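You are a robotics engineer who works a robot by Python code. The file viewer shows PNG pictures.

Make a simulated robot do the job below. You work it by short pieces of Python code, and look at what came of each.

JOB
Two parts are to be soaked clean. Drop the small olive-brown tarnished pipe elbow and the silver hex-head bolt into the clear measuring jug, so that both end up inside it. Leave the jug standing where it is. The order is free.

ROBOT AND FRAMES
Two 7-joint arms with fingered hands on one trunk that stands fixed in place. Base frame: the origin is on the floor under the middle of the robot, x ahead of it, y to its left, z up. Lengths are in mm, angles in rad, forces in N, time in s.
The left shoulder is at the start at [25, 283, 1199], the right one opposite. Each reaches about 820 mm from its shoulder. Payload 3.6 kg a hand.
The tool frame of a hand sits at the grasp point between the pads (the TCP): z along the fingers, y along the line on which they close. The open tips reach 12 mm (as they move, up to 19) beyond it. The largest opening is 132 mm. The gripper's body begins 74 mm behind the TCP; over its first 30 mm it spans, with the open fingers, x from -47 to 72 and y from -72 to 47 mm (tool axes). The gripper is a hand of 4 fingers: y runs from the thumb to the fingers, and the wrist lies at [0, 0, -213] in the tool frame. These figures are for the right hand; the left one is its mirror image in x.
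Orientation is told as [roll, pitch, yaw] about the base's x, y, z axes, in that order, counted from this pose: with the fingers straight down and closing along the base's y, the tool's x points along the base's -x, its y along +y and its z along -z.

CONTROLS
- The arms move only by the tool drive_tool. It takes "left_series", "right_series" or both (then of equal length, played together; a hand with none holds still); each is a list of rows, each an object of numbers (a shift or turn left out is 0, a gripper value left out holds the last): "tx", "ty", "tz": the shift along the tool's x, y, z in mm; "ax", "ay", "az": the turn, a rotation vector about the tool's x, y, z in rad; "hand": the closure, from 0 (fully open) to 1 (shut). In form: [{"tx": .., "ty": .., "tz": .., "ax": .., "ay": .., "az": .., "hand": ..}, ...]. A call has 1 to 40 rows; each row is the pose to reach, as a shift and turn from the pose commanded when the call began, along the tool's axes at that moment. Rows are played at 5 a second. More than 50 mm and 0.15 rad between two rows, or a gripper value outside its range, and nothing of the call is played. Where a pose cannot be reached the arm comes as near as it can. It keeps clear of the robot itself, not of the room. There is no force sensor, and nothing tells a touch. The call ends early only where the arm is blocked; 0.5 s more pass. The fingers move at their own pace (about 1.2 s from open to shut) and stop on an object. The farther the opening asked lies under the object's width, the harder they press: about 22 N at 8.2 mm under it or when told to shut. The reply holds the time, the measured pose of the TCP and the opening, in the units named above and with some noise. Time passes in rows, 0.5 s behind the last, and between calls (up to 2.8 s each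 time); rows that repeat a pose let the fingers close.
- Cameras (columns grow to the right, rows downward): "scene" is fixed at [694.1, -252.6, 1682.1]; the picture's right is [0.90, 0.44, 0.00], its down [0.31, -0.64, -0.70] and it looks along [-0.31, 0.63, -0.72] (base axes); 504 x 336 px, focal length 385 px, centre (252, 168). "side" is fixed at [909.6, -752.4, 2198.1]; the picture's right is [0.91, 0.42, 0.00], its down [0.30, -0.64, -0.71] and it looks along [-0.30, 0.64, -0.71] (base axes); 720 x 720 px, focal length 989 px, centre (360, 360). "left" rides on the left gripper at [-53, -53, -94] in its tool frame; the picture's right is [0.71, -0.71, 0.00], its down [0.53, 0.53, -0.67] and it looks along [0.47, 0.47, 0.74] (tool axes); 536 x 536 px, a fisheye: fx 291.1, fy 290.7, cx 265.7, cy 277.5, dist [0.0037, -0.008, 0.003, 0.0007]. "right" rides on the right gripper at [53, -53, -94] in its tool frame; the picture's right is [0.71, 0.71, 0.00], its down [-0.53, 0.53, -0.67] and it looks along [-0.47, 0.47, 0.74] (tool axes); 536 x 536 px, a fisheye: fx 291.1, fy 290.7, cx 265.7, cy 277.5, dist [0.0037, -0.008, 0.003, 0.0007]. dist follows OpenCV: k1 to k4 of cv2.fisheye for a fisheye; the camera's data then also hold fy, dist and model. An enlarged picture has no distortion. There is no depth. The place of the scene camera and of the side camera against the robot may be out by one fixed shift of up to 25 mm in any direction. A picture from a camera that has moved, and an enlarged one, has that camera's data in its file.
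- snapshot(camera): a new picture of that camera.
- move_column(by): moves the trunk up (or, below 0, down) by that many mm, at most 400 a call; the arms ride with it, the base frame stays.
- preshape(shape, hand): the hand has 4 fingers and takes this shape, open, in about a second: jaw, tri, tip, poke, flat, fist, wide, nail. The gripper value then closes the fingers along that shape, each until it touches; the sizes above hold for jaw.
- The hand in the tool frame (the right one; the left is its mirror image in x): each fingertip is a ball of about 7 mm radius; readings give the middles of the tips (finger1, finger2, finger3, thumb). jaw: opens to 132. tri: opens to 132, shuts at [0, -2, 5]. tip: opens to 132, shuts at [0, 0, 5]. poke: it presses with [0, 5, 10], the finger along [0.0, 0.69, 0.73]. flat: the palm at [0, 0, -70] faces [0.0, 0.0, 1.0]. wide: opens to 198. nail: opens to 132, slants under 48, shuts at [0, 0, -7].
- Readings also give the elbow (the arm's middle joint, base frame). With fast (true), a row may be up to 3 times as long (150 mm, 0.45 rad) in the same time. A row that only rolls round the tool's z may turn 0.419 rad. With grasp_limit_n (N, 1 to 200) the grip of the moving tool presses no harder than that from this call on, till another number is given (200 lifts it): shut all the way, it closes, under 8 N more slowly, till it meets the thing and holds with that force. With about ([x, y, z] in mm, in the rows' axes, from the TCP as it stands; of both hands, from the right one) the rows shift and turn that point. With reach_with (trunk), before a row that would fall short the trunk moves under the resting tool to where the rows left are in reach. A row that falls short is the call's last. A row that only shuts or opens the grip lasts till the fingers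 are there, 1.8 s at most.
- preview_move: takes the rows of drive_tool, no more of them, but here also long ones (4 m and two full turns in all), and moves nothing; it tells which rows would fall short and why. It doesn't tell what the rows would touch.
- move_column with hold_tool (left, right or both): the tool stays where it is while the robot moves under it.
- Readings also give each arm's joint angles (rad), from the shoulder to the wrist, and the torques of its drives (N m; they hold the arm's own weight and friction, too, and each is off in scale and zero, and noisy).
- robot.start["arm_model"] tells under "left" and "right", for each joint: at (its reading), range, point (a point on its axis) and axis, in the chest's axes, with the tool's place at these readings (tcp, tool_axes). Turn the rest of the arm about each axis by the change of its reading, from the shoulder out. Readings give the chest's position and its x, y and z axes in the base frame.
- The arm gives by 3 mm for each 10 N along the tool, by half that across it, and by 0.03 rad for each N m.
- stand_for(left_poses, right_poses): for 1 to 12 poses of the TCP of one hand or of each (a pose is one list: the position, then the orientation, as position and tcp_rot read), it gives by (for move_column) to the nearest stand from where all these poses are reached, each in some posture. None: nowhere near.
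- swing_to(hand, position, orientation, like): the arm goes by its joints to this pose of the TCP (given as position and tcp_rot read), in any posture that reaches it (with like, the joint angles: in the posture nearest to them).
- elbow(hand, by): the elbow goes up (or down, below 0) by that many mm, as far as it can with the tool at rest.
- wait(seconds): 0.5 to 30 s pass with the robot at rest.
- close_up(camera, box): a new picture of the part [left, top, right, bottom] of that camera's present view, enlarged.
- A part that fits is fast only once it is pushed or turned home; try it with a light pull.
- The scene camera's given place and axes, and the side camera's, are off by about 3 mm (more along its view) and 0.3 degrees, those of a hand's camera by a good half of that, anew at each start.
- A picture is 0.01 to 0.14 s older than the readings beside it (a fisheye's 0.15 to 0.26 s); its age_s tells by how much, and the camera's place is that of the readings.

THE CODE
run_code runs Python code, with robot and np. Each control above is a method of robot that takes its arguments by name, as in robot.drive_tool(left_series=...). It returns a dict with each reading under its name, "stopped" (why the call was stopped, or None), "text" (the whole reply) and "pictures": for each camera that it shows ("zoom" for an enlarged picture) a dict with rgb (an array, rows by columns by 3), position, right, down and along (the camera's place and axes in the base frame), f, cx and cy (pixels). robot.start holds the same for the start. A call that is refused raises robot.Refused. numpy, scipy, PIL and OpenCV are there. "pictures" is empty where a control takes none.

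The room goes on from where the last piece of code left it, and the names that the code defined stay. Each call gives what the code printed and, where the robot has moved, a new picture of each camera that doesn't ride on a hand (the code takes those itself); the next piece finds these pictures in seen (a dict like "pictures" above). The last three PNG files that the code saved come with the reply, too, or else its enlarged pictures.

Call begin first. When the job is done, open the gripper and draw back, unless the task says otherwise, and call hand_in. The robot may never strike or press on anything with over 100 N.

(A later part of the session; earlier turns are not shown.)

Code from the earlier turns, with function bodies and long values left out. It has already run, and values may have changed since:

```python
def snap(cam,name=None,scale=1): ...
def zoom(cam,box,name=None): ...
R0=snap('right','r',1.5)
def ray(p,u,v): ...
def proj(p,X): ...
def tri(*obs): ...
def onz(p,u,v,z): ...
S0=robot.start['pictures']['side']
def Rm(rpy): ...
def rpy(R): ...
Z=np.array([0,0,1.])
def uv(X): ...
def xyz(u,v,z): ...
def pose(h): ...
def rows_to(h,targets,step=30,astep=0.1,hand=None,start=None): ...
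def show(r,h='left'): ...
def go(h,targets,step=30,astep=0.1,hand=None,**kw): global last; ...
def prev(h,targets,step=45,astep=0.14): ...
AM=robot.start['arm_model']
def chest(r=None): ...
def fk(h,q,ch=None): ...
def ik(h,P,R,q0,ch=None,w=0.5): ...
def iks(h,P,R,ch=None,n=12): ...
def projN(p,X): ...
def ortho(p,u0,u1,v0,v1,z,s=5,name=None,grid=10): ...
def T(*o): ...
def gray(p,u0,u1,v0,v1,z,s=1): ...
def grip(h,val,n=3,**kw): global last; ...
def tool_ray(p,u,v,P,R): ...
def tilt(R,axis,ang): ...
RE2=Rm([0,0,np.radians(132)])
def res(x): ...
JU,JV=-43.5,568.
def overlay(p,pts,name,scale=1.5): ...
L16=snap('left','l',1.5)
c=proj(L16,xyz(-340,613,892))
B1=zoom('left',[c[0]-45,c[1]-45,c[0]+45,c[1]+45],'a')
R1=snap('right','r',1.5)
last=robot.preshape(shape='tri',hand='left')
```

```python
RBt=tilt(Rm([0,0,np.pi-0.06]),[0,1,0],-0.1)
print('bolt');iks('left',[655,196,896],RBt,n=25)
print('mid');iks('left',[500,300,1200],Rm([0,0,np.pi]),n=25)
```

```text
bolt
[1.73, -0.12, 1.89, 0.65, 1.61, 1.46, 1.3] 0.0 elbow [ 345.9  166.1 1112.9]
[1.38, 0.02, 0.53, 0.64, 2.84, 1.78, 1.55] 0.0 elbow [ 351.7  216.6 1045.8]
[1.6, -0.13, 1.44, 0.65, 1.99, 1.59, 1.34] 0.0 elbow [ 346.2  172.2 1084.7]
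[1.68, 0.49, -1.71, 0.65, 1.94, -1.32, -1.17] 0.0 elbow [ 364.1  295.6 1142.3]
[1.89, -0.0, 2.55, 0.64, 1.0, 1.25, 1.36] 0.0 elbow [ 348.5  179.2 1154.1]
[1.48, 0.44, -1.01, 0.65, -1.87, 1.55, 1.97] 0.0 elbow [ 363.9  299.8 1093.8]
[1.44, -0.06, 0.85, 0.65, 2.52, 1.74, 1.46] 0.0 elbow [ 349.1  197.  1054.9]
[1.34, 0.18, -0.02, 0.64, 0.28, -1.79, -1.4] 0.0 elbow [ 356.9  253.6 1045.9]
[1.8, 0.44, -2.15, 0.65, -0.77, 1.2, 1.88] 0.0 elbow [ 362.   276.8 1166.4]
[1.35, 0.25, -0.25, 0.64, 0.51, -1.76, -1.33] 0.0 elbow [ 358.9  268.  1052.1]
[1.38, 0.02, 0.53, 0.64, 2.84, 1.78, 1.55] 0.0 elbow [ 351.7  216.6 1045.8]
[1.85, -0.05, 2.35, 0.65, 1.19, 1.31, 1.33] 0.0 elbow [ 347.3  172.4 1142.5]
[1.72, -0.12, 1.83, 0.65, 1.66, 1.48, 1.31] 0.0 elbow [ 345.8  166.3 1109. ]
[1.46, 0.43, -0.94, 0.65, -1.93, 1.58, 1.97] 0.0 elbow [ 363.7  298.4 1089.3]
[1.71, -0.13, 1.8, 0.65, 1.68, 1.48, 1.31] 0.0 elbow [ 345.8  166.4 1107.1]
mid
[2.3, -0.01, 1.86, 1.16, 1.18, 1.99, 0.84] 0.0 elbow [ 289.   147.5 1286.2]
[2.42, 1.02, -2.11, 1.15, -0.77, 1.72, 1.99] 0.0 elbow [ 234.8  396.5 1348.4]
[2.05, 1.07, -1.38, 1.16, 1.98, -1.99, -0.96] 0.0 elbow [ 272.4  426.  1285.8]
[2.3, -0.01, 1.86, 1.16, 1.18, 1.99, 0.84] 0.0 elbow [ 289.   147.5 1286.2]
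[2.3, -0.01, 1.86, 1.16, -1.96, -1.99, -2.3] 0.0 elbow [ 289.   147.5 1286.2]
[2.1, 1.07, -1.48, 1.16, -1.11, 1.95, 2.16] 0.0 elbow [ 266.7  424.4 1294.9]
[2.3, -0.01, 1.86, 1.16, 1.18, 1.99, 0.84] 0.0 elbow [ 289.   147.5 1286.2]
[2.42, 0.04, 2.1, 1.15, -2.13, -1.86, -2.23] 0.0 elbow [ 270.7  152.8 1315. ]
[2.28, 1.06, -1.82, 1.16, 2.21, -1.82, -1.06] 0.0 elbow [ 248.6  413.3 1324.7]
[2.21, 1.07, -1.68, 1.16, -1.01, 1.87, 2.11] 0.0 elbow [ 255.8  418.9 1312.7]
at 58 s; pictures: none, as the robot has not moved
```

```python
qn=np.array(last['left_joint angles'])
def trace(qa,qb,n=10):
    for s in np.linspace(0,1,n+1):
        P,R,pts=fk('left',qa+(qb-qa)*s);print(round(s,1),'tcp',P,'uv',uv(P)[:2],'wrist',pts[5],'elbow',pts[3],'z',R[:,2]*10)
for tgt,seed in (([430,330,1160],[2.2,1.1,-1.9,1.4,-0.9,1.7,2.0]),([330,420,1160],[2.0,1.4,-1.7,1.7,-1.0,1.7,2.0])):
    qb,e=ik('left',np.array(tgt,float),Rm([0,0,np.pi*.75]),np.array(seed));print(tgt,np.round(qb,2).tolist(),e)
    trace(qn,qb)
```

```text
[430, 330, 1160] [2.28, 1.36, -1.78, 1.62, -0.97, 1.75, 1.46] 0.0006600523651886646
0.0 tcp [ 460.1  340.8 1162.7] uv [-84.4 566.3] wrist [ 454.3  336.6 1375.4] elbow [ 208.8  456.2 1279.3] z [  0.3   0.2 -10. ]
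0.1 tcp [ 433.5  408.9 1212. ] uv [-17.4 595.6] wrist [ 405.8  386.6 1421.8] elbow [ 155.1  475.5 1307.7] z [ 1.3  1.  -9.9]
0.2 tcp [ 397.5  473.7 1237.6] uv [ 53.9 616. ] wrist [ 355.6  449.5 1444.8] elbow [ 104.   499.7 1310.6] z [ 2.   1.1 -9.7]
0.3 tcp [ 366.2  524.7 1233.7] uv [112.1 630. ] wrist [ 315.2  513.4 1440.1] elbow [  66.7  525.9 1292.2] z [ 2.4  0.5 -9.7]
0.4 tcp [ 352.6  552.5 1206.5] uv [141.3 640. ] wrist [ 297.3  564.4 1411.7] elbow [  50.7  549.9 1260.8] z [ 2.6 -0.6 -9.6]
0.5 tcp [ 361.2  550.9 1170.4] uv [134.1 645. ] wrist [ 308.2  590.1 1372.8] elbow [  58.6  567.4 1227.9] z [ 2.5 -1.8 -9.5]
0.6 tcp [ 385.4  520.6 1140.4] uv [ 95.6 640.6] wrist [ 342.9  582.4 1339.6] elbow [  86.8  574.4 1204.8] z [ 2.  -2.9 -9.4]
0.7 tcp [ 412.4  469.4 1125.2] uv [ 40.3 623.6] wrist [ 386.7  541.2 1323.9] elbow [ 126.5  568.8 1200. ] z [ 1.2 -3.4 -9.3]
0.8 tcp [ 430.8  411.1 1125.4] uv [-14.  595.3] wrist [ 422.2  475.3 1328.2] elbow [ 165.5  550.5 1217.3] z [ 0.4 -3.  -9.5]
0.9 tcp [ 436.2  360.6 1137.7] uv [-53.4 563.4] wrist [ 437.5  399.4 1347. ] elbow [ 191.8  521.6 1254.7] z [-0.1 -1.8 -9.8]
1.0 tcp [ 430.  330. 1160.] uv [-70.7 537.4] wrist [ 430.1  330.  1372.8] elbow [ 195.5  485.6 1305.4] z [ -0.  -0. -10.]
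[330, 420, 1160] [2.18, 1.77, -1.53, 1.88, -1.02, 1.95, 1.42] 0.0008315863656427526
0.0 tcp [ 460.1  340.8 1162.7] uv [-84.4 566.3] wrist [ 454.3  336.6 1375.4] elbow [ 208.8  456.2 1279.3] z [  0.3   0.2 -10. ]
0.1 tcp [ 431.8  389.1 1210.1] uv [-30.2 580.4] wrist [ 408.8  358.3 1419.4] elbow [ 162.4  465.6 1311.8] z [ 1.1  1.4 -9.8]
0.2 tcp [ 394.8  438.8 1242.5] uv [ 31.1 589.5] wrist [ 361.8  394.8 1448.1] elbow [ 114.   480.4 1325.2] z [ 1.6  2.1 -9.7]
0.3 tcp [ 356.6  483.3 1254.4] uv [ 89.6 593.9] wrist [ 318.3  438.9 1458.9] elbow [  71.2  499.3 1320.8] z [ 1.8  2.1 -9.6]
0.4 tcp [ 325.9  516.4 1245.9] uv [134.7 595.6] wrist [ 285.4  482.3 1452.1] elbow [  40.3  520.  1302.7] z [ 1.9  1.6 -9.7]
0.5 tcp [ 309.1  533.3 1223.5] uv [158.5 595.7] wrist [ 268.8  516.4 1431.8] elbow [  25.2  539.8 1277.2] z [ 1.9  0.8 -9.8]
0.6 tcp [ 306.9  531.9 1196.6] uv [159.1 593.1] wrist [ 270.3  534.  1406.2] elbow [  26.5  556.1 1251.5] z [ 1.7 -0.1 -9.8]
0.7 tcp [ 314.8  513.7 1173.6] uv [140.7 585.8] wrist [ 285.7  530.9 1383.8] elbow [  41.5  566.6 1232.4] z [ 1.4 -0.8 -9.9]
0.8 tcp [ 325.2  484.  1159.7] uv [112.3 572.2] wrist [ 306.8  507.1 1370.5] elbow [  64.4  569.9 1225. ] z [ 0.9 -1.1 -9.9]
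0.9 tcp [ 331.6  450.1 1155.8] uv [ 83.8 552.8] wrist [ 323.9  467.5 1367.8] elbow [  88.2  565.9 1231.5] z [  0.4  -0.8 -10. ]
1.0 tcp [ 330.  420. 1160.] uv [ 63.6 530.3] wrist [ 330.1  420.  1372.8] elbow [ 105.2  555.5 1250.8] z [ -0.  -0. -10.]
at 58 s; pictures: none, as the robot has not moved
```

```python
last=robot.swing_to(hand='left',position=[330,420,1170],orientation=[0,0,float(np.pi*.75)],like=[float(x) for x in qb]);show(last);print(last['text'][:300])
for x,pit in ((655,0.1),(665,0.12),(683,0.14)):
    Rb=tilt(Rm([0,0,np.pi-0.06]),[0,1,0],-pit)
    print(x,pit);prev('left',[(np.array([520,250,1130.]),Rb),(np.array([x-30,197,1020.]),Rb),(np.array([x,196,960.]),Rb),(np.array([x,196,896.]),Rb)])
```

```text
t 64.2 stopped None pos [329.7, 420.4, 1170.3] uv [  64.1  530.4 1170.3] rot [0.001, -0.006, 2.359] w 24.8
  q [2.068, 1.745, -1.372, 1.855, -1.016, 2.005, 1.442] tau [6.55, -3.18, 4.71, -2.21, -0.01, -0.01, 0.0] elbow [112.4, 551.8, 1250.1] chest [11.0, -0.5, 1099.4]
t: 64.2
left_position: [329.7, 420.4, 1170.3]
left_tcp_rot: [0.001, -0.006, 2.359]
left_width: 24.8
left_shape: tri
left_fingertips: [[-20.5, 0.4, 4.8], [-0.2, 20.3, 4.6], [20.4, 0.0, 5.4], [0.7, -20.0, 5.8]]
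left_joint angles: [2.068, 1.745, -1.372, 1.855, -1.016, 2.005, 1.442]
left_joint torques: 
655 0.1
every row is in reach
left fingertips at the last pose, as now bent (base frame): [[637.0, 195.0, 891.0], [655.0, 174.0, 893.0], [676.0, 192.0, 895.0], [658.0, 214.0, 892.0]]
665 0.12
every row is in reach
left fingertips at the last pose, as now bent (base frame): [[647.0, 195.0, 891.0], [665.0, 174.0, 893.0], [686.0, 192.0, 896.0], [668.0, 214.0, 892.0]]
683 0.14
left hand would fall short: row 13, 14, 15 (row 13: the arm is stretched; short by 12.0 mm and 0.0 rad; the last pose is in reach with the trunk moved by -50.0 mm; with reach_with the robot looks for a place from which the rows are in reach)
left fingertips at the last pose, as now bent (base frame): [[665.0, 195.0, 890.0], [684.0, 174.0, 893.0], [705.0, 192.0, 896.0], [686.0, 214.0, 892.0]]
at 64 s; pictures: scene, side
```

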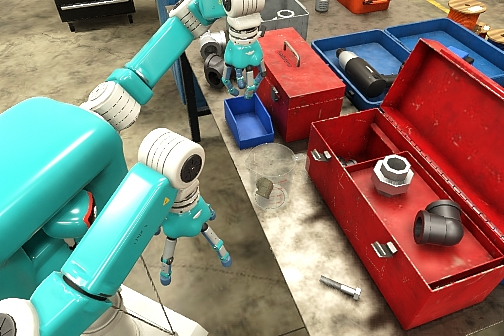

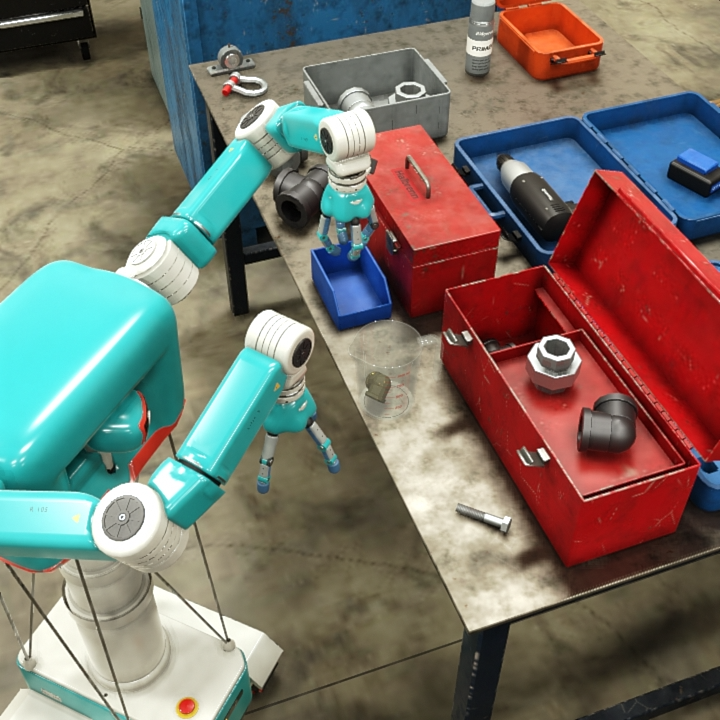

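```python
print('latch',T((R0,320,546),(S0,533*1.5,457*1.5)))
RBt=tilt(Rm([0,0,np.pi-0.06]),[0,1,0],-0.1)
go('left',[(np.array([520,250,1130.]),RBt)],step=25)
last=robot.preshape(shape='tip',hand='left')
grip('left',0.74)
go('left',[(np.array([595,200,1060.]),RBt),(np.array([610,198,975.]),RBt)],step=18)
last=robot.wait(seconds=0.5);show(last)
L17=snap('left','l',1.5)
c=proj(L17,[675,195,892]);B2=zoom('left',[c[0]-85,c[1]-85,c[0]+85,c[1]+85],'a')
ortho(B2,-400,-280,560,680,892,s=6,name='b')
```

```text
latch (array([-363.2,  687.6, 1032.1]), array([1.1, 1.1]))
t 66.9 stopped None pos [521.3, 250.3, 1130.1] uv [-191.6  545.6 1130.1] rot [-0.006, 0.102, 3.082] w 24.8
  q [2.075, 1.056, -1.583, 1.382, -1.126, 1.651, 2.253] tau [13.29, 1.73, 4.67, -2.32, -0.16, -0.19, 0.01] elbow [273.2, 421.7, 1283.8] chest [10.5, -0.9, 1097.7]
t 70.4 stopped None pos [520.5, 250.2, 1130.9] uv [-191.1  545.  1130.9] rot [-0.006, 0.104, 3.082] w 33.8
  q [2.077, 1.059, -1.583, 1.386, -1.126, 1.649, 2.251] tau [12.9, 1.52, 4.93, -2.52, -0.05, -0.1, -0.03] elbow [273.9, 422.0, 1286.7] chest [10.5, -1.1, 1097.7]
  tips [[-95.8, 0.5, -9.4], [-0.6, 22.8, 5.0], [96.2, 0.1, -8.7], [0.0, -24.3, 5.5]]
t 73.3 stopped None pos [609.7, 196.1, 977.1] uv [-292.5  569.8  977.1] rot [-0.006, 0.104, 3.082] w 33.9
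  q [1.817, 0.73, -1.639, 1.075, -1.248, 1.401, 2.183] tau [16.19, 3.52, 4.64, -2.48, -0.07, -0.15, -0.07] elbow [343.4, 351.8, 1203.9] chest [10.6, -1.1, 1097.8]
t 73.8 stopped None pos [610.0, 195.9, 977.2] uv [-292.8  569.9  977.2] rot [-0.006, 0.104, 3.082] w 33.9
  q [1.817, 0.728, -1.639, 1.073, -1.248, 1.401, 2.182] tau [16.35, 4.02, 4.65, -2.09, -0.08, -0.11, -0.02] elbow [343.4, 351.8, 1203.9] chest [10.6, -1.1, 1097.8]
at 74 s; pictures: scene, side, l.png, a.png, b.png
```

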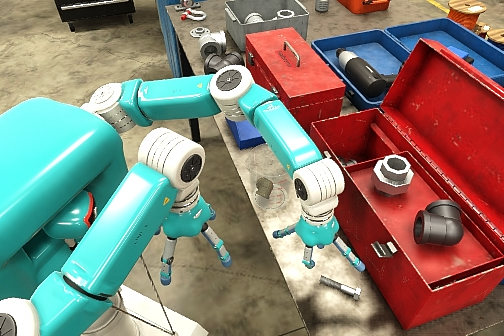

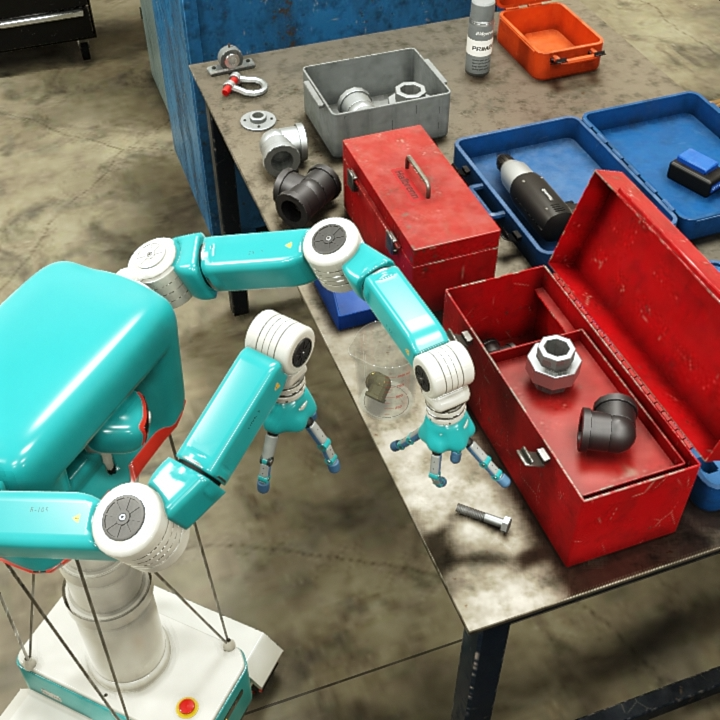

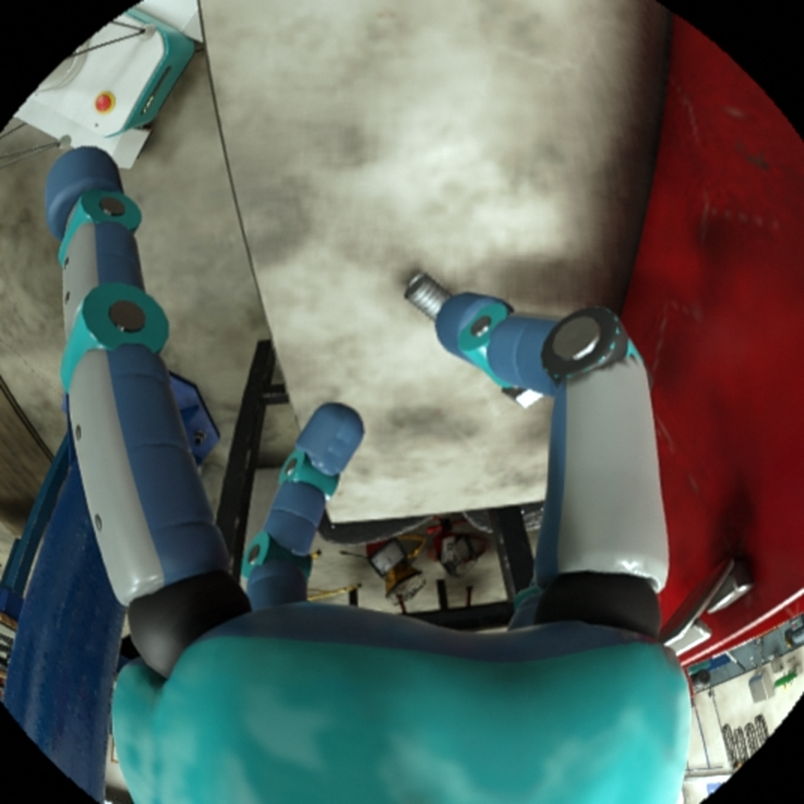

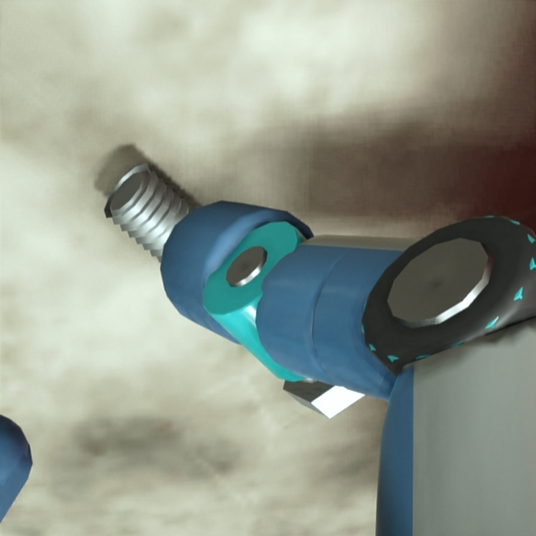

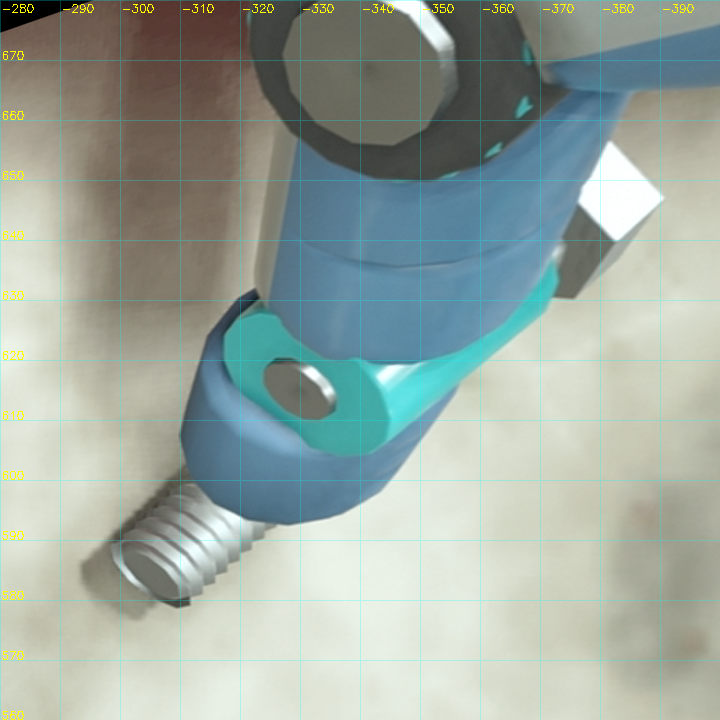

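```python
go('left',[(np.array([640,197,945.]),RBt),(np.array([660,196,930.]),RBt)],step=12)
last=robot.wait(seconds=0.5);show(last)
L18=snap('left','l',1.5)
c=proj(L18,[670,195,892]);B3=zoom('left',[c[0]-100,c[1]-100,c[0]+100,c[1]+100])
ortho(B3,-400,-280,560,680,892,s=6,name='b')
p=zoom('side',[410,420,560,570],'a')
for z in range(876,892,1):
    g=[gray(p,-290,-230,560,620,z) for p in (L16,L17,L18)]
    print(z,[round(float(np.corrcoef(g[i].ravel(),g[j].ravel())[0,1]),2) for i,j in ((0,1),(1,2),(0,2))])
```

```text
t 75.6 stopped None pos [658.4, 196.0, 928.4] uv [-327.   604.2  928.4] rot [0.0, 0.095, 3.081] w 33.9
  q [1.712, 0.473, -1.63, 0.574, -1.243, 1.414, 1.927] tau [16.94, 5.11, 2.68, -1.82, -0.14, -0.19, 0.02] elbow [362.4, 285.9, 1150.4] chest [10.6, -0.9, 1097.8]
t 76.1 stopped None pos [658.4, 194.6, 928.2] uv [-328.   603.2  928.2] rot [0.0, 0.095, 3.081] w 33.9
  q [1.71, 0.475, -1.632, 0.579, -1.244, 1.412, 1.929] tau [17.39, 5.37, 2.98, -1.91, -0.05, -0.1, -0.02] elbow [363.4, 289.4, 1149.4] chest [10.6, -1.1, 1097.7]
876 [0.39, 0.42, 0.27]
877 [0.4, 0.43, 0.31]
878 [0.42, 0.43, 0.35]
879 [0.43, 0.42, 0.39]
880 [0.43, 0.41, 0.43]
881 [0.43, 0.4, 0.46]
882 [0.42, 0.38, 0.49]
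883 [0.42, 0.36, 0.51]
884 [0.4, 0.34, 0.53]
885 [0.39, 0.32, 0.53]
886 [0.37, 0.3, 0.54]
887 [0.35, 0.27, 0.53]
888 [0.33, 0.25, 0.51]
889 [0.31, 0.23, 0.5]
890 [0.29, 0.21, 0.48]
891 [0.26, 0.19, 0.45]
at 76 s; pictures: scene, side, l.png, b.png, a.png
```

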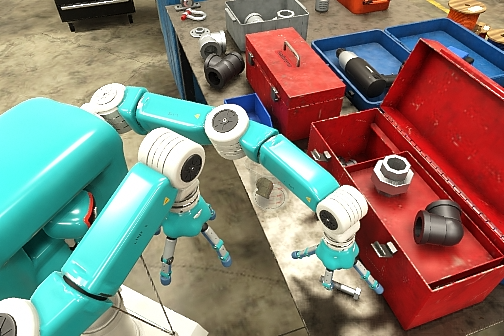

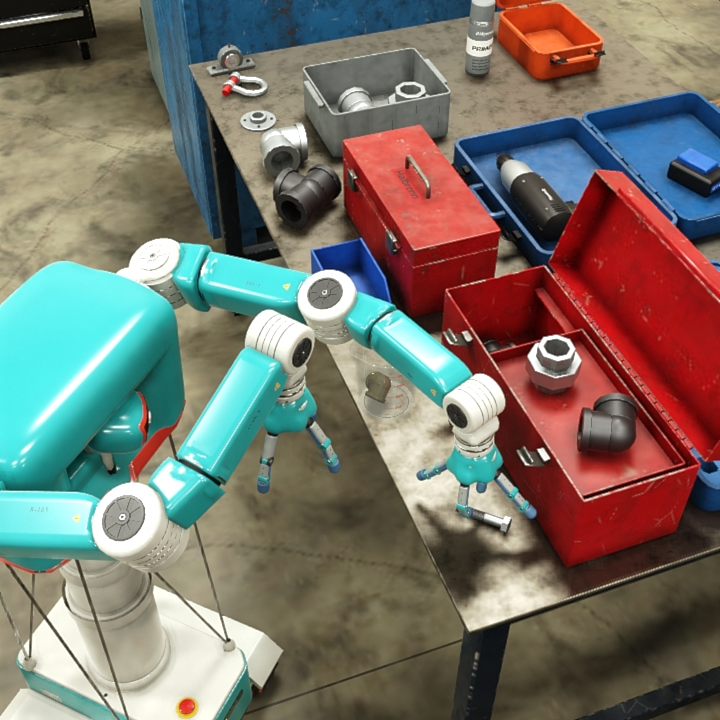

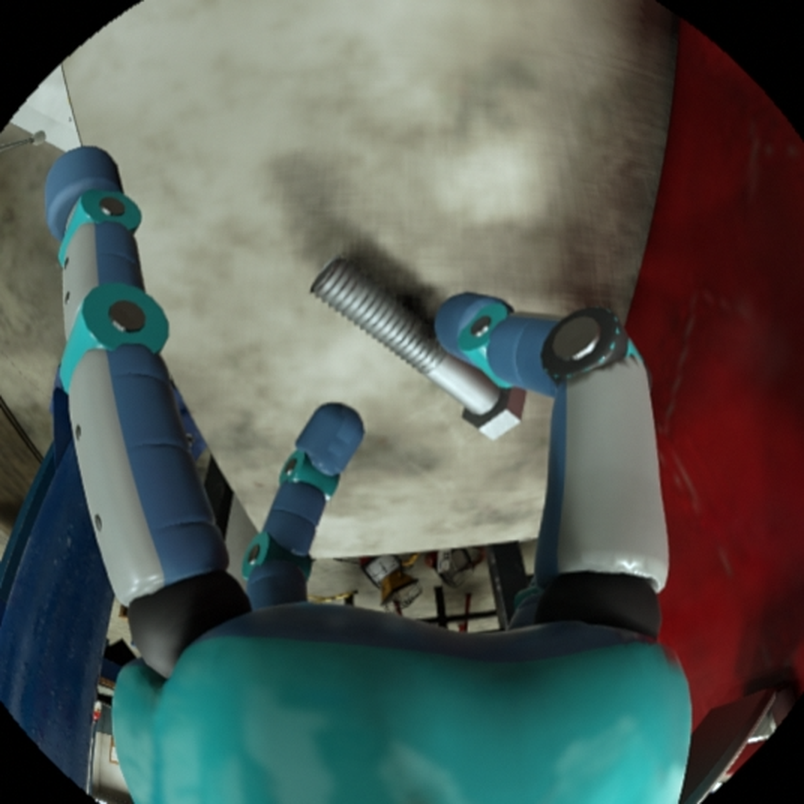

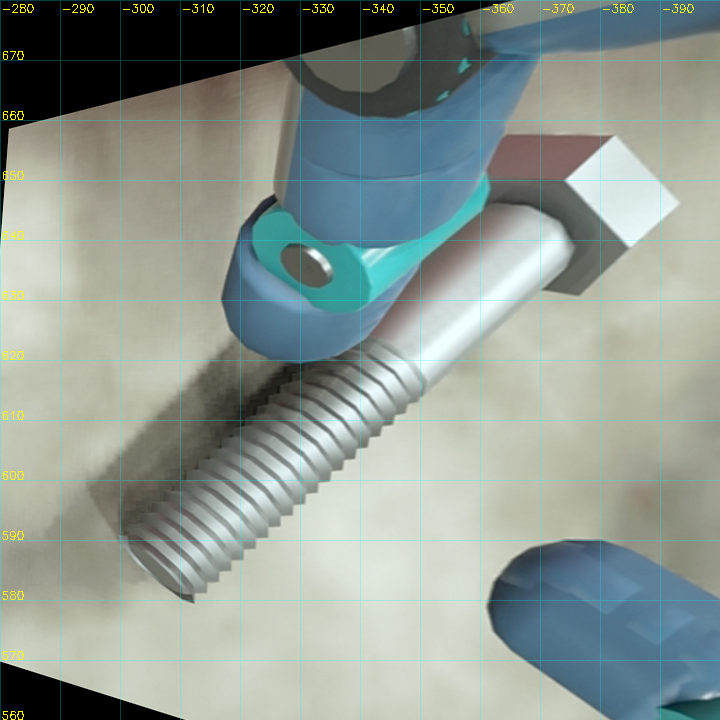

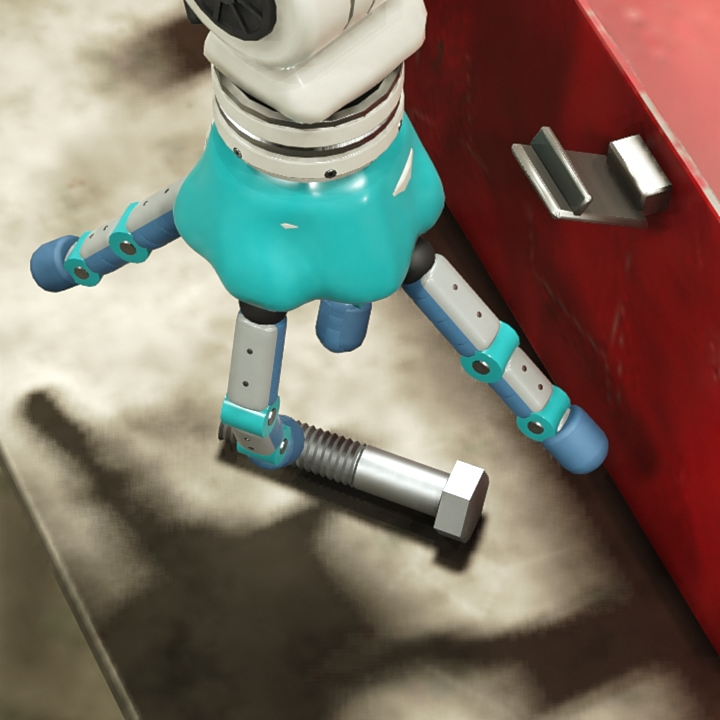

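```python
G=xyz(-329,605,897)
go('left',[(G+[0,0,10],RBt)],step=7)
go('left',[(G,RBt)],step=4)
last=robot.wait(seconds=0.5);show(last);print(last['left_fingertips'])
L19=snap('left','l',1.5)
p=zoom('side',[410,450,530,570],'a')
c=proj(R1,G);p=zoom('right',[c[0]-50,c[1]-50,c[0]+50,c[1]+50],'b')
```

```text
t 77.2 stopped None pos [662.1, 197.0, 907.5] uv [-328.9  607.5  907.5] rot [-0.004, 0.101, 3.078] w 33.9
  q [1.679, 0.456, -1.637, 0.553, -1.255, 1.379, 1.916] tau [16.95, 4.5, 3.03, -2.33, -0.01, -0.05, -0.07] elbow [364.7, 286.9, 1138.7] chest [10.7, -1.0, 1097.7]
t 78.0 stopped None pos [659.8, 193.7, 896.8] uv [-329.6  603.5  896.8] rot [-0.012, 0.093, 3.081] w 33.9
  q [1.667, 0.447, -1.644, 0.564, -1.26, 1.367, 1.93] tau [17.3, 4.99, 2.77, -2.25, -0.12, -0.05, -0.06] elbow [364.4, 282.9, 1136.2] chest [10.7, -1.2, 1097.7]
t 78.5 stopped None pos [659.9, 193.8, 897.0] uv [-329.6  603.7  897. ] rot [-0.012, 0.093, 3.081] w 33.9
  q [1.667, 0.447, -1.644, 0.564, -1.26, 1.367, 1.93] tau [17.69, 4.83, 2.93, -2.11, -0.08, -0.13, -0.02] elbow [364.4, 282.9, 1136.2] chest [10.7, -1.0, 1097.7]
[[-93.6, 0.1, -7.4], [-0.7, 24.1, 5.1], [95.2, 0.0, -9.1], [0.0, -24.3, 5.5]]
at 79 s; pictures: scene, side, l.png, a.png, b.png
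```

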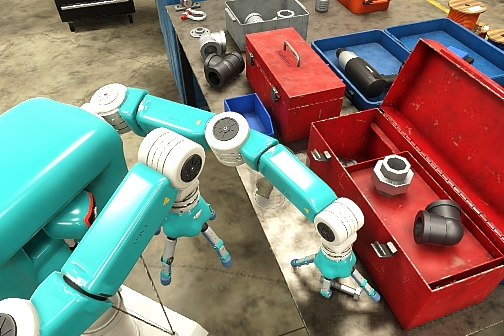

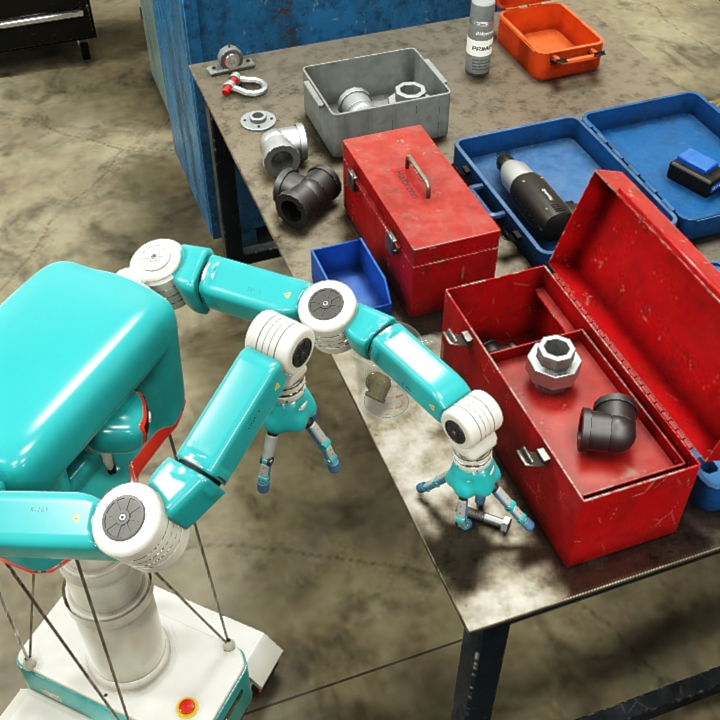

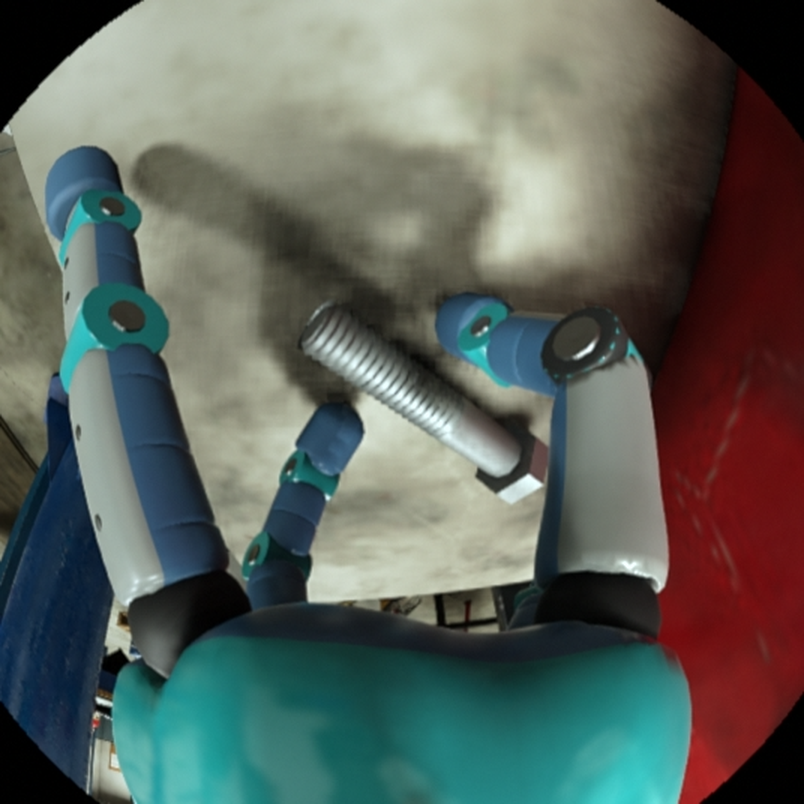

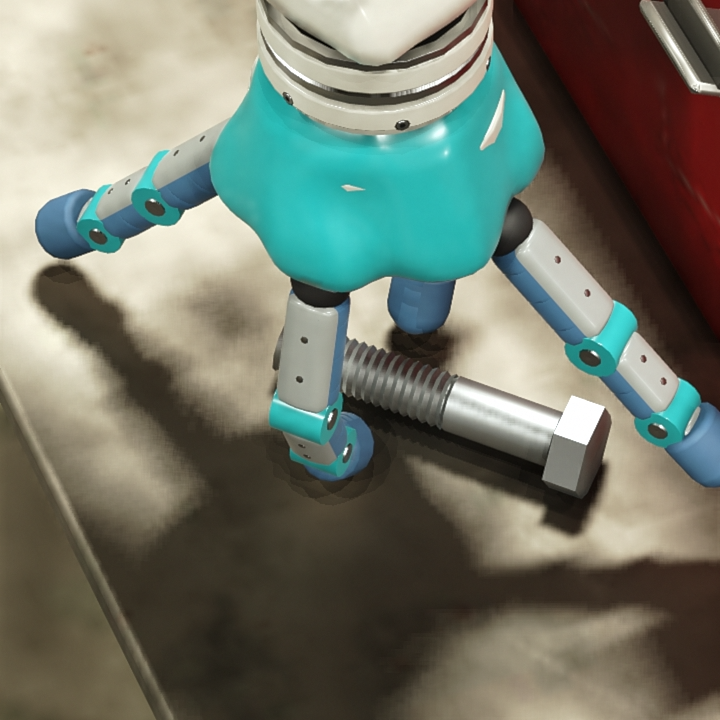

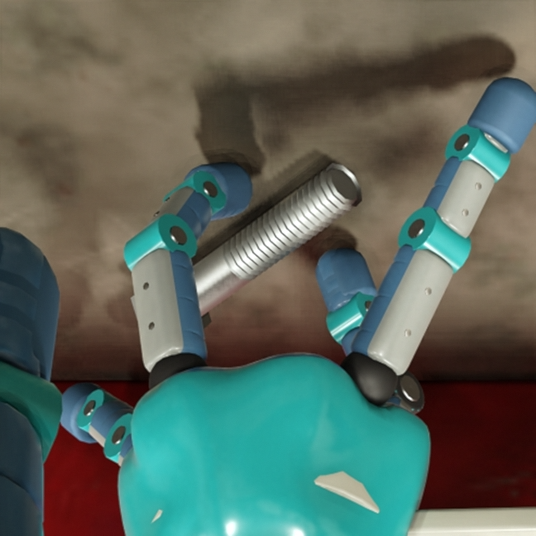

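```python
RZ=p
c=proj(L19,[670,195,892]);B4=zoom('left',[c[0]-100,c[1]-100,c[0]+100,c[1]+100])
ortho(B4,-400,-280,560,680,892,s=6,name='b')
P,R=pose('left')
print('tips',[P+R@np.array(t) for t in last['left_fingertips']])
print('tip end',tri((RZ,342,185),(B1,100,399),(B2,132,192)))
print('tip end',tri((RZ,342,185),(L19,318/1.5,325/1.5)))
for nm,X in (('f2',P+R@np.array([0,24,5])),('th',P+R@np.array([0,-24,5])),('rear',P+R@np.array([-95,0,-8.5]))): print(nm,proj(RZ,X))
```

```text
tips [array([566.2, 199.3, 895.7]), array([658.2, 169.8, 891.6]), array([753.7, 188. , 914.9]), array([661.9, 218.1, 891.8])]
tip end (array([634. , 195.1, 885.2]), array([0.9, 1.7, 0.9]))
tip end (array([632.3, 194.3, 886.2]), array([0.3, 0.3]))
f2 [224.9 202.1]
th [333.1 276.2]
rear [508.6 109.3]
at 79 s; pictures: b.png
```

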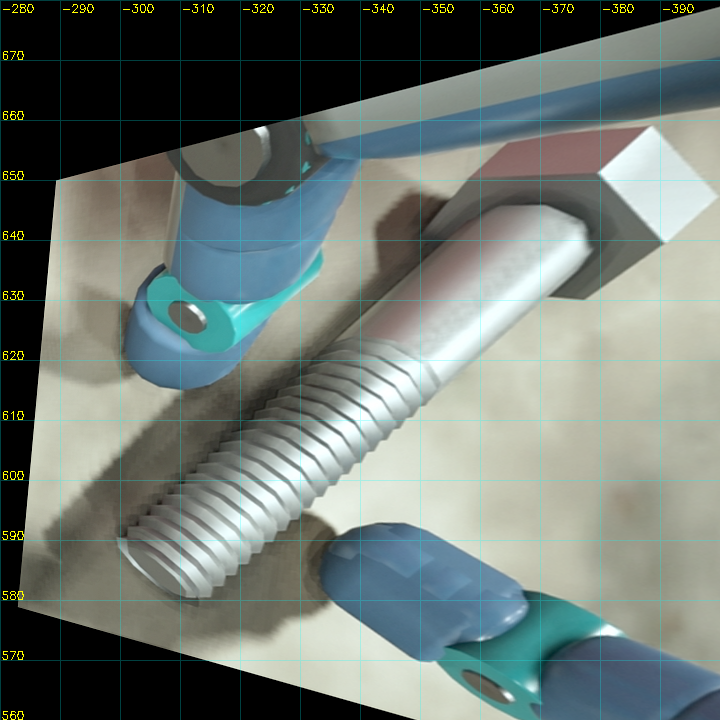

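```python
P,R=pose('left')
go('left',[(P+[0,0.5,-3],R)],step=2)
grip('left',1.0,n=4,grasp_limit_n=18)
L20=snap('left','a',1.5)
P,R=pose('left')
go('left',[(P+[-3,0,20],R)],step=5)
print(last['left_fingertips'])
L21=snap('left','l',1.5)
c=proj(R1,G+[0,0,15]);p=zoom('right',[c[0]-50,c[1]-50,c[0]+50,c[1]+50],'b')
```

```text
t 79.2 stopped None pos [660.1, 195.3, 895.0] uv [-328.7  604.9  895. ] rot [-0.012, 0.093, 3.081] w 33.9
  q [1.662, 0.445, -1.644, 0.559, -1.262, 1.363, 1.929] tau [17.12, 4.68, 2.98, -2.16, -0.02, -0.08, -0.07] elbow [364.4, 280.6, 1132.6] chest [10.6, -1.1, 1097.8]
t 81.5 stopped None pos [659.0, 195.6, 893.6] uv [-327.7  604.3  893.6] rot [-0.012, 0.094, 3.08] w 13.3
  q [1.662, 0.447, -1.644, 0.562, -1.26, 1.365, 1.929] tau [17.53, 4.45, 2.87, -2.23, -0.12, -0.28, -0.02] elbow [364.4, 280.6, 1132.6] chest [10.6, -1.1, 1097.8]
  tips [[-83.9, 0.1, 0.1], [0.4, 12.4, 4.2], [79.6, 0.4, 2.4], [0.3, -9.8, 4.6]]
t 82.9 stopped None pos [657.3, 195.7, 914.6] uv [-326.4  603.2  914.6] rot [-0.011, 0.095, 3.081] w 13.2
  q [1.695, 0.48, -1.641, 0.613, -1.258, 1.388, 1.953] tau [18.47, 4.66, 3.51, -2.46, -0.07, -0.12, -0.06] elbow [363.1, 289.3, 1146.3] chest [10.8, -1.0, 1097.7]
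[[-80.8, 0.3, 2.5], [0.9, 12.1, 4.3], [76.8, -0.1, 3.0], [0.3, -9.8, 4.6]]
at 83 s; pictures: scene, side, a.png, l.png, b.png
```

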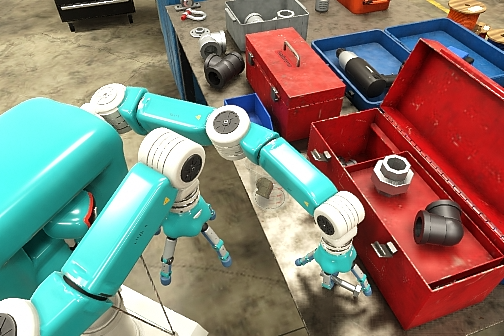

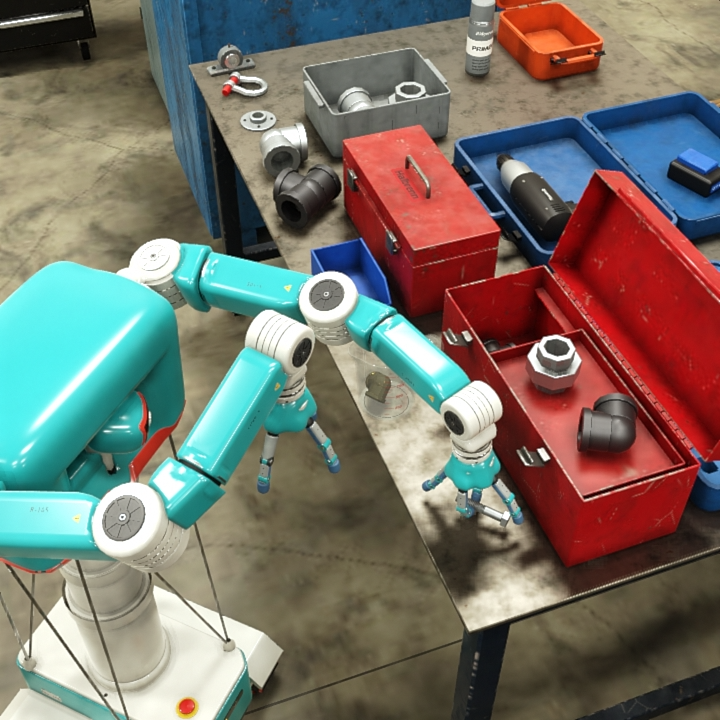

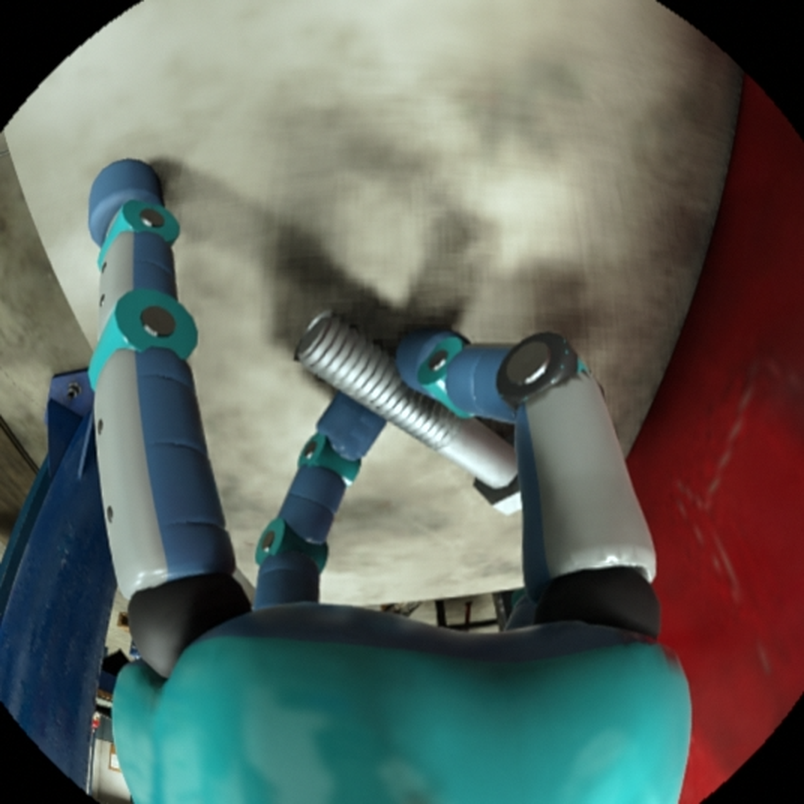

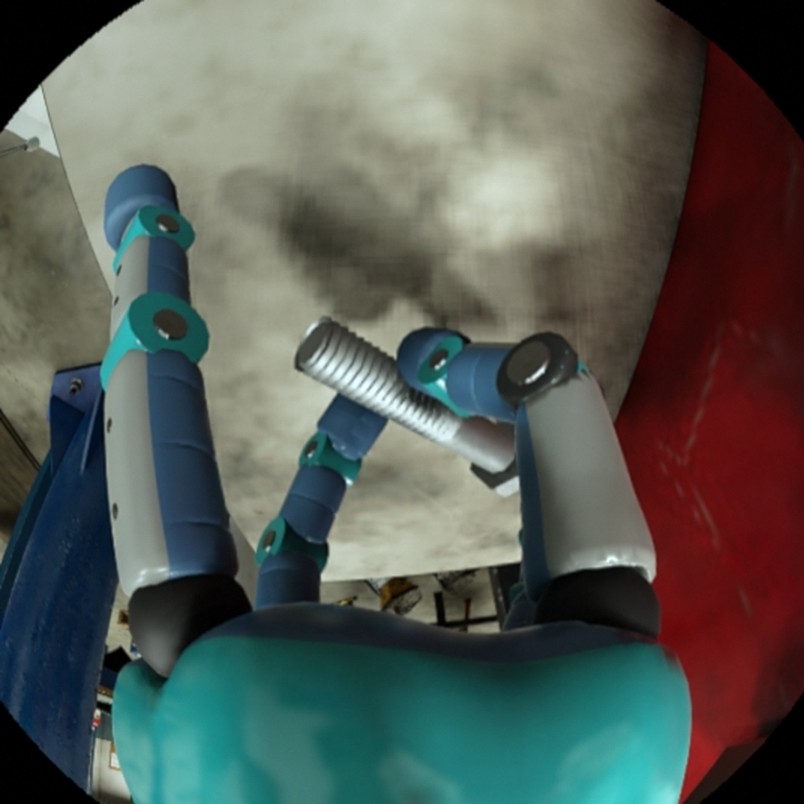

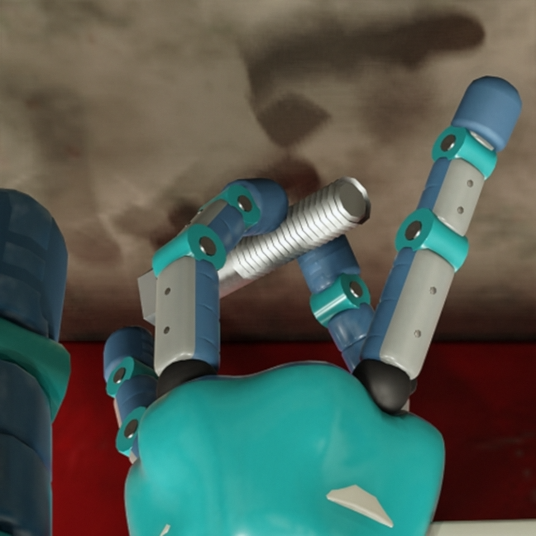

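```python
RV=Rm([0,0,np.pi-0.06])
go('left',[(xyz(-290,592,945),RBt),(xyz(-255,590,990),RBt)],step=10)
print(last['left_fingertips'])
L22=snap('left','a',1.5)
go('left',[(xyz(-235,585,1060),RV),(xyz(-190,580,1115),RV)],step=12,astep=0.03)
print(last['left_fingertips'])
L23=snap('left','l',1.5)
c=proj(S0,last['left_position']);p=zoom('side',[c[0]-80,c[1]-80,c[0]+80,c[1]+80],'b')
```

```text
t 85.7 stopped None pos [596.6, 235.8, 989.5] uv [-255.1  588.6  989.5] rot [-0.009, 0.102, 3.078] w 12.5
  q [1.848, 0.857, -1.676, 1.187, -1.223, 1.396, 2.161] tau [16.18, 4.62, 5.17, -2.26, -0.14, -0.17, 0.02] elbow [327.1, 387.3, 1214.9] chest [12.6, -0.2, 1095.9]
[[-80.8, 0.3, 2.5], [-0.1, 11.9, 4.6], [76.8, -0.1, 3.0], [0.3, -9.8, 4.6]]
t 88.7 stopped None pos [543.1, 277.0, 1113.1] uv [-188.2  579.9 1113.1] rot [0.002, 0.007, 3.082] w 12.5
  q [2.021, 0.995, -1.614, 1.171, -1.103, 1.721, 2.089] tau [15.02, 2.43, 5.11, -2.3, 0.0, -0.04, 0.01] elbow [292.6, 409.9, 1269.1] chest [12.2, 0.0, 1095.9]
[[-80.8, 0.3, 2.5], [-0.1, 11.9, 4.6], [76.8, -0.1, 3.0], [0.3, -9.8, 4.6]]
at 89 s; pictures: scene, side, a.png, l.png, b.png
```

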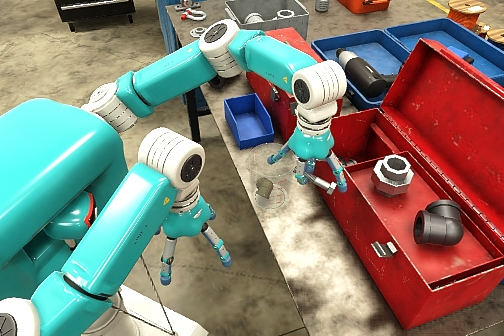

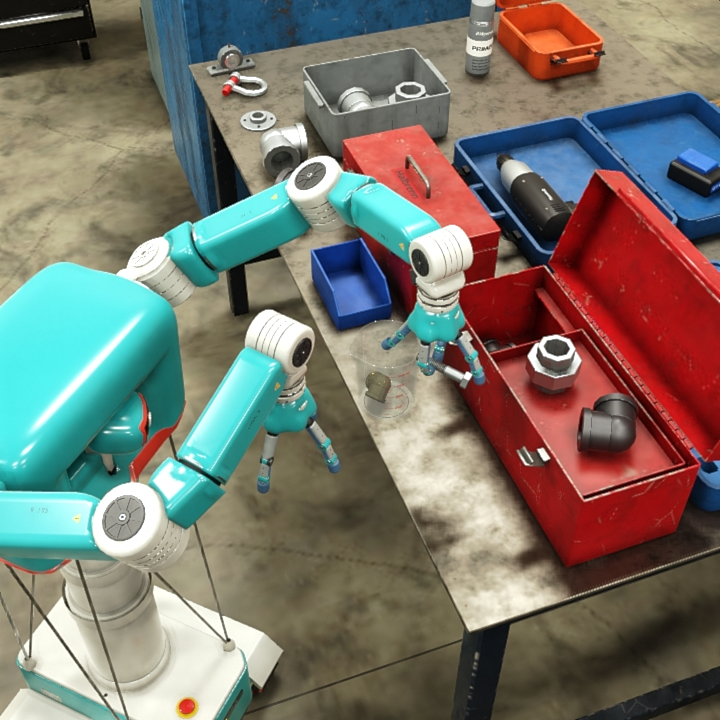

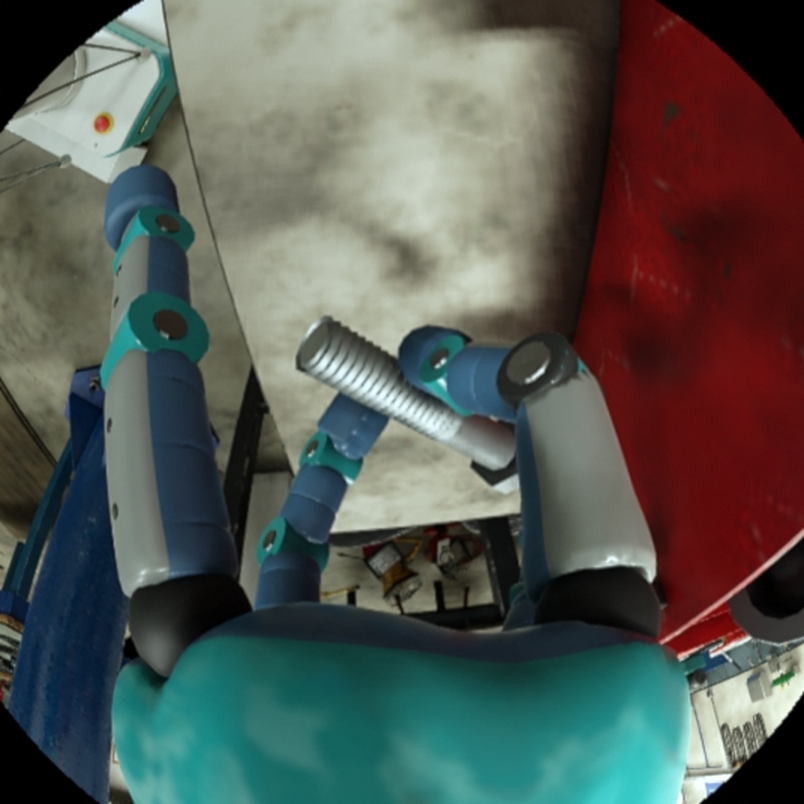

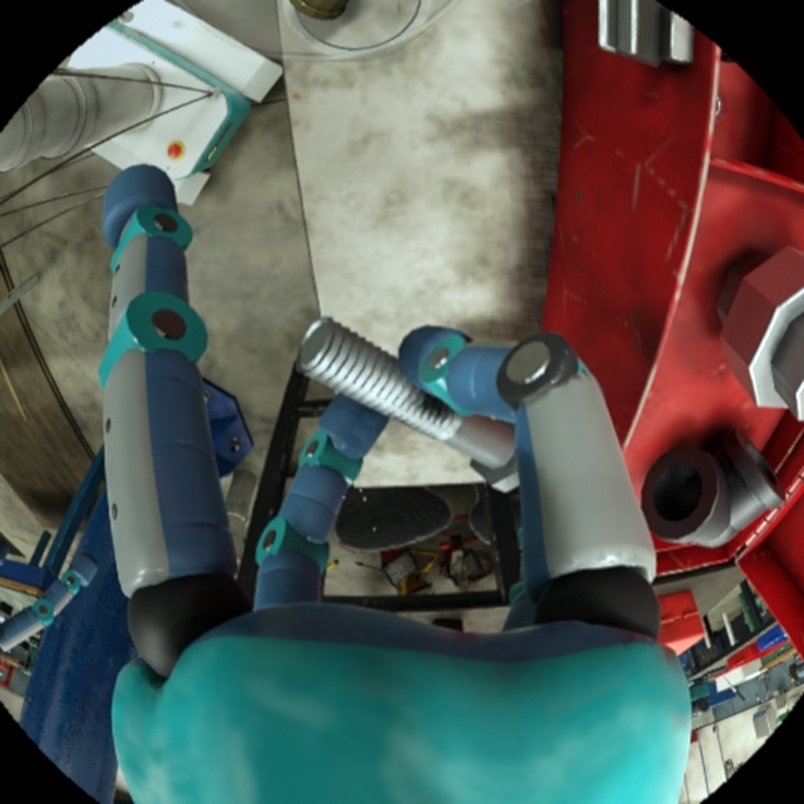

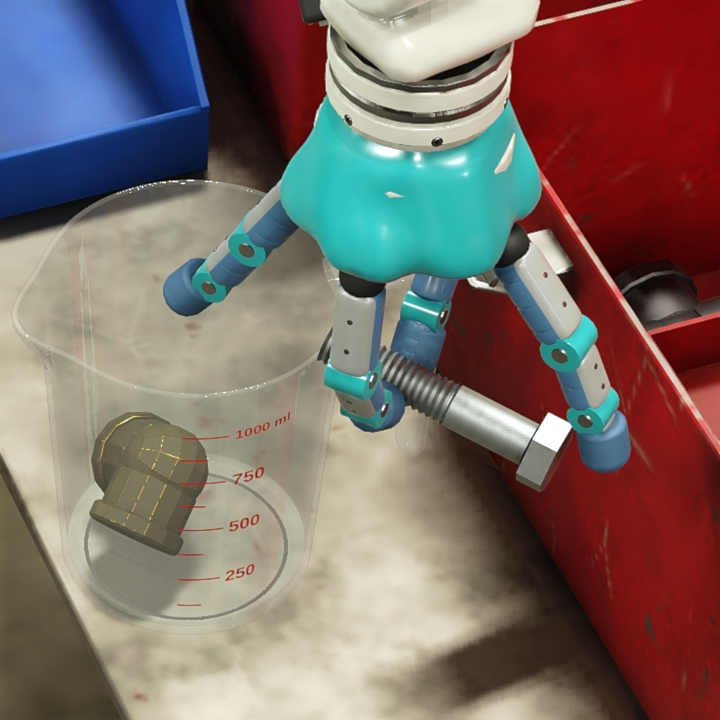

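```python
JC=xyz(-43,564.5,0); dx=RV[:,0]; print(dx,JC)
D=JC-15*dx
go('left',[(D+1113*Z,RV),(D+1075*Z,RV)],step=12)
last=robot.wait(seconds=0.5);show(last);print(last['left_fingertips'])
L24=snap('left')
ring=[JC+xyz(59*np.cos(a),59*np.sin(a),1029) for a in np.linspace(0,2*np.pi,24,endpoint=False)]
overlay(L24,ring,'l')
p=zoom('side',[310,260,470,420],'b')
```

```text
[ 1.  -0.1  0. ] [429.6 368.8   0. ]
t 92.7 stopped None pos [415.4, 369.2, 1075.1] uv [ -32.7  554.8 1075.1] rot [-0.003, -0.006, 3.083] w 12.5
  q [2.012, 1.525, -1.628, 1.829, -1.115, 1.658, 2.197] tau [9.62, -0.46, 5.72, -2.29, -0.05, -0.17, 0.02] elbow [177.2, 529.5, 1255.9] chest [11.7, 0.4, 1096.3]
t 93.2 stopped None pos [415.5, 369.0, 1075.0] uv [ -32.9  554.7 1075. ] rot [-0.003, -0.006, 3.083] w 12.5
  q [2.012, 1.527, -1.628, 1.834, -1.115, 1.656, 2.199] tau [9.76, -0.52, 5.8, -2.62, -0.05, -0.07, -0.03] elbow [177.2, 529.5, 1255.9] chest [11.8, 0.4, 1096.3]
[[-83.3, -0.2, 1.2], [-0.1, 11.9, 4.6], [76.8, -0.1, 3.0], [0.6, -11.5, 4.3]]
at 93 s; pictures: scene, side, l.png, b.png
```

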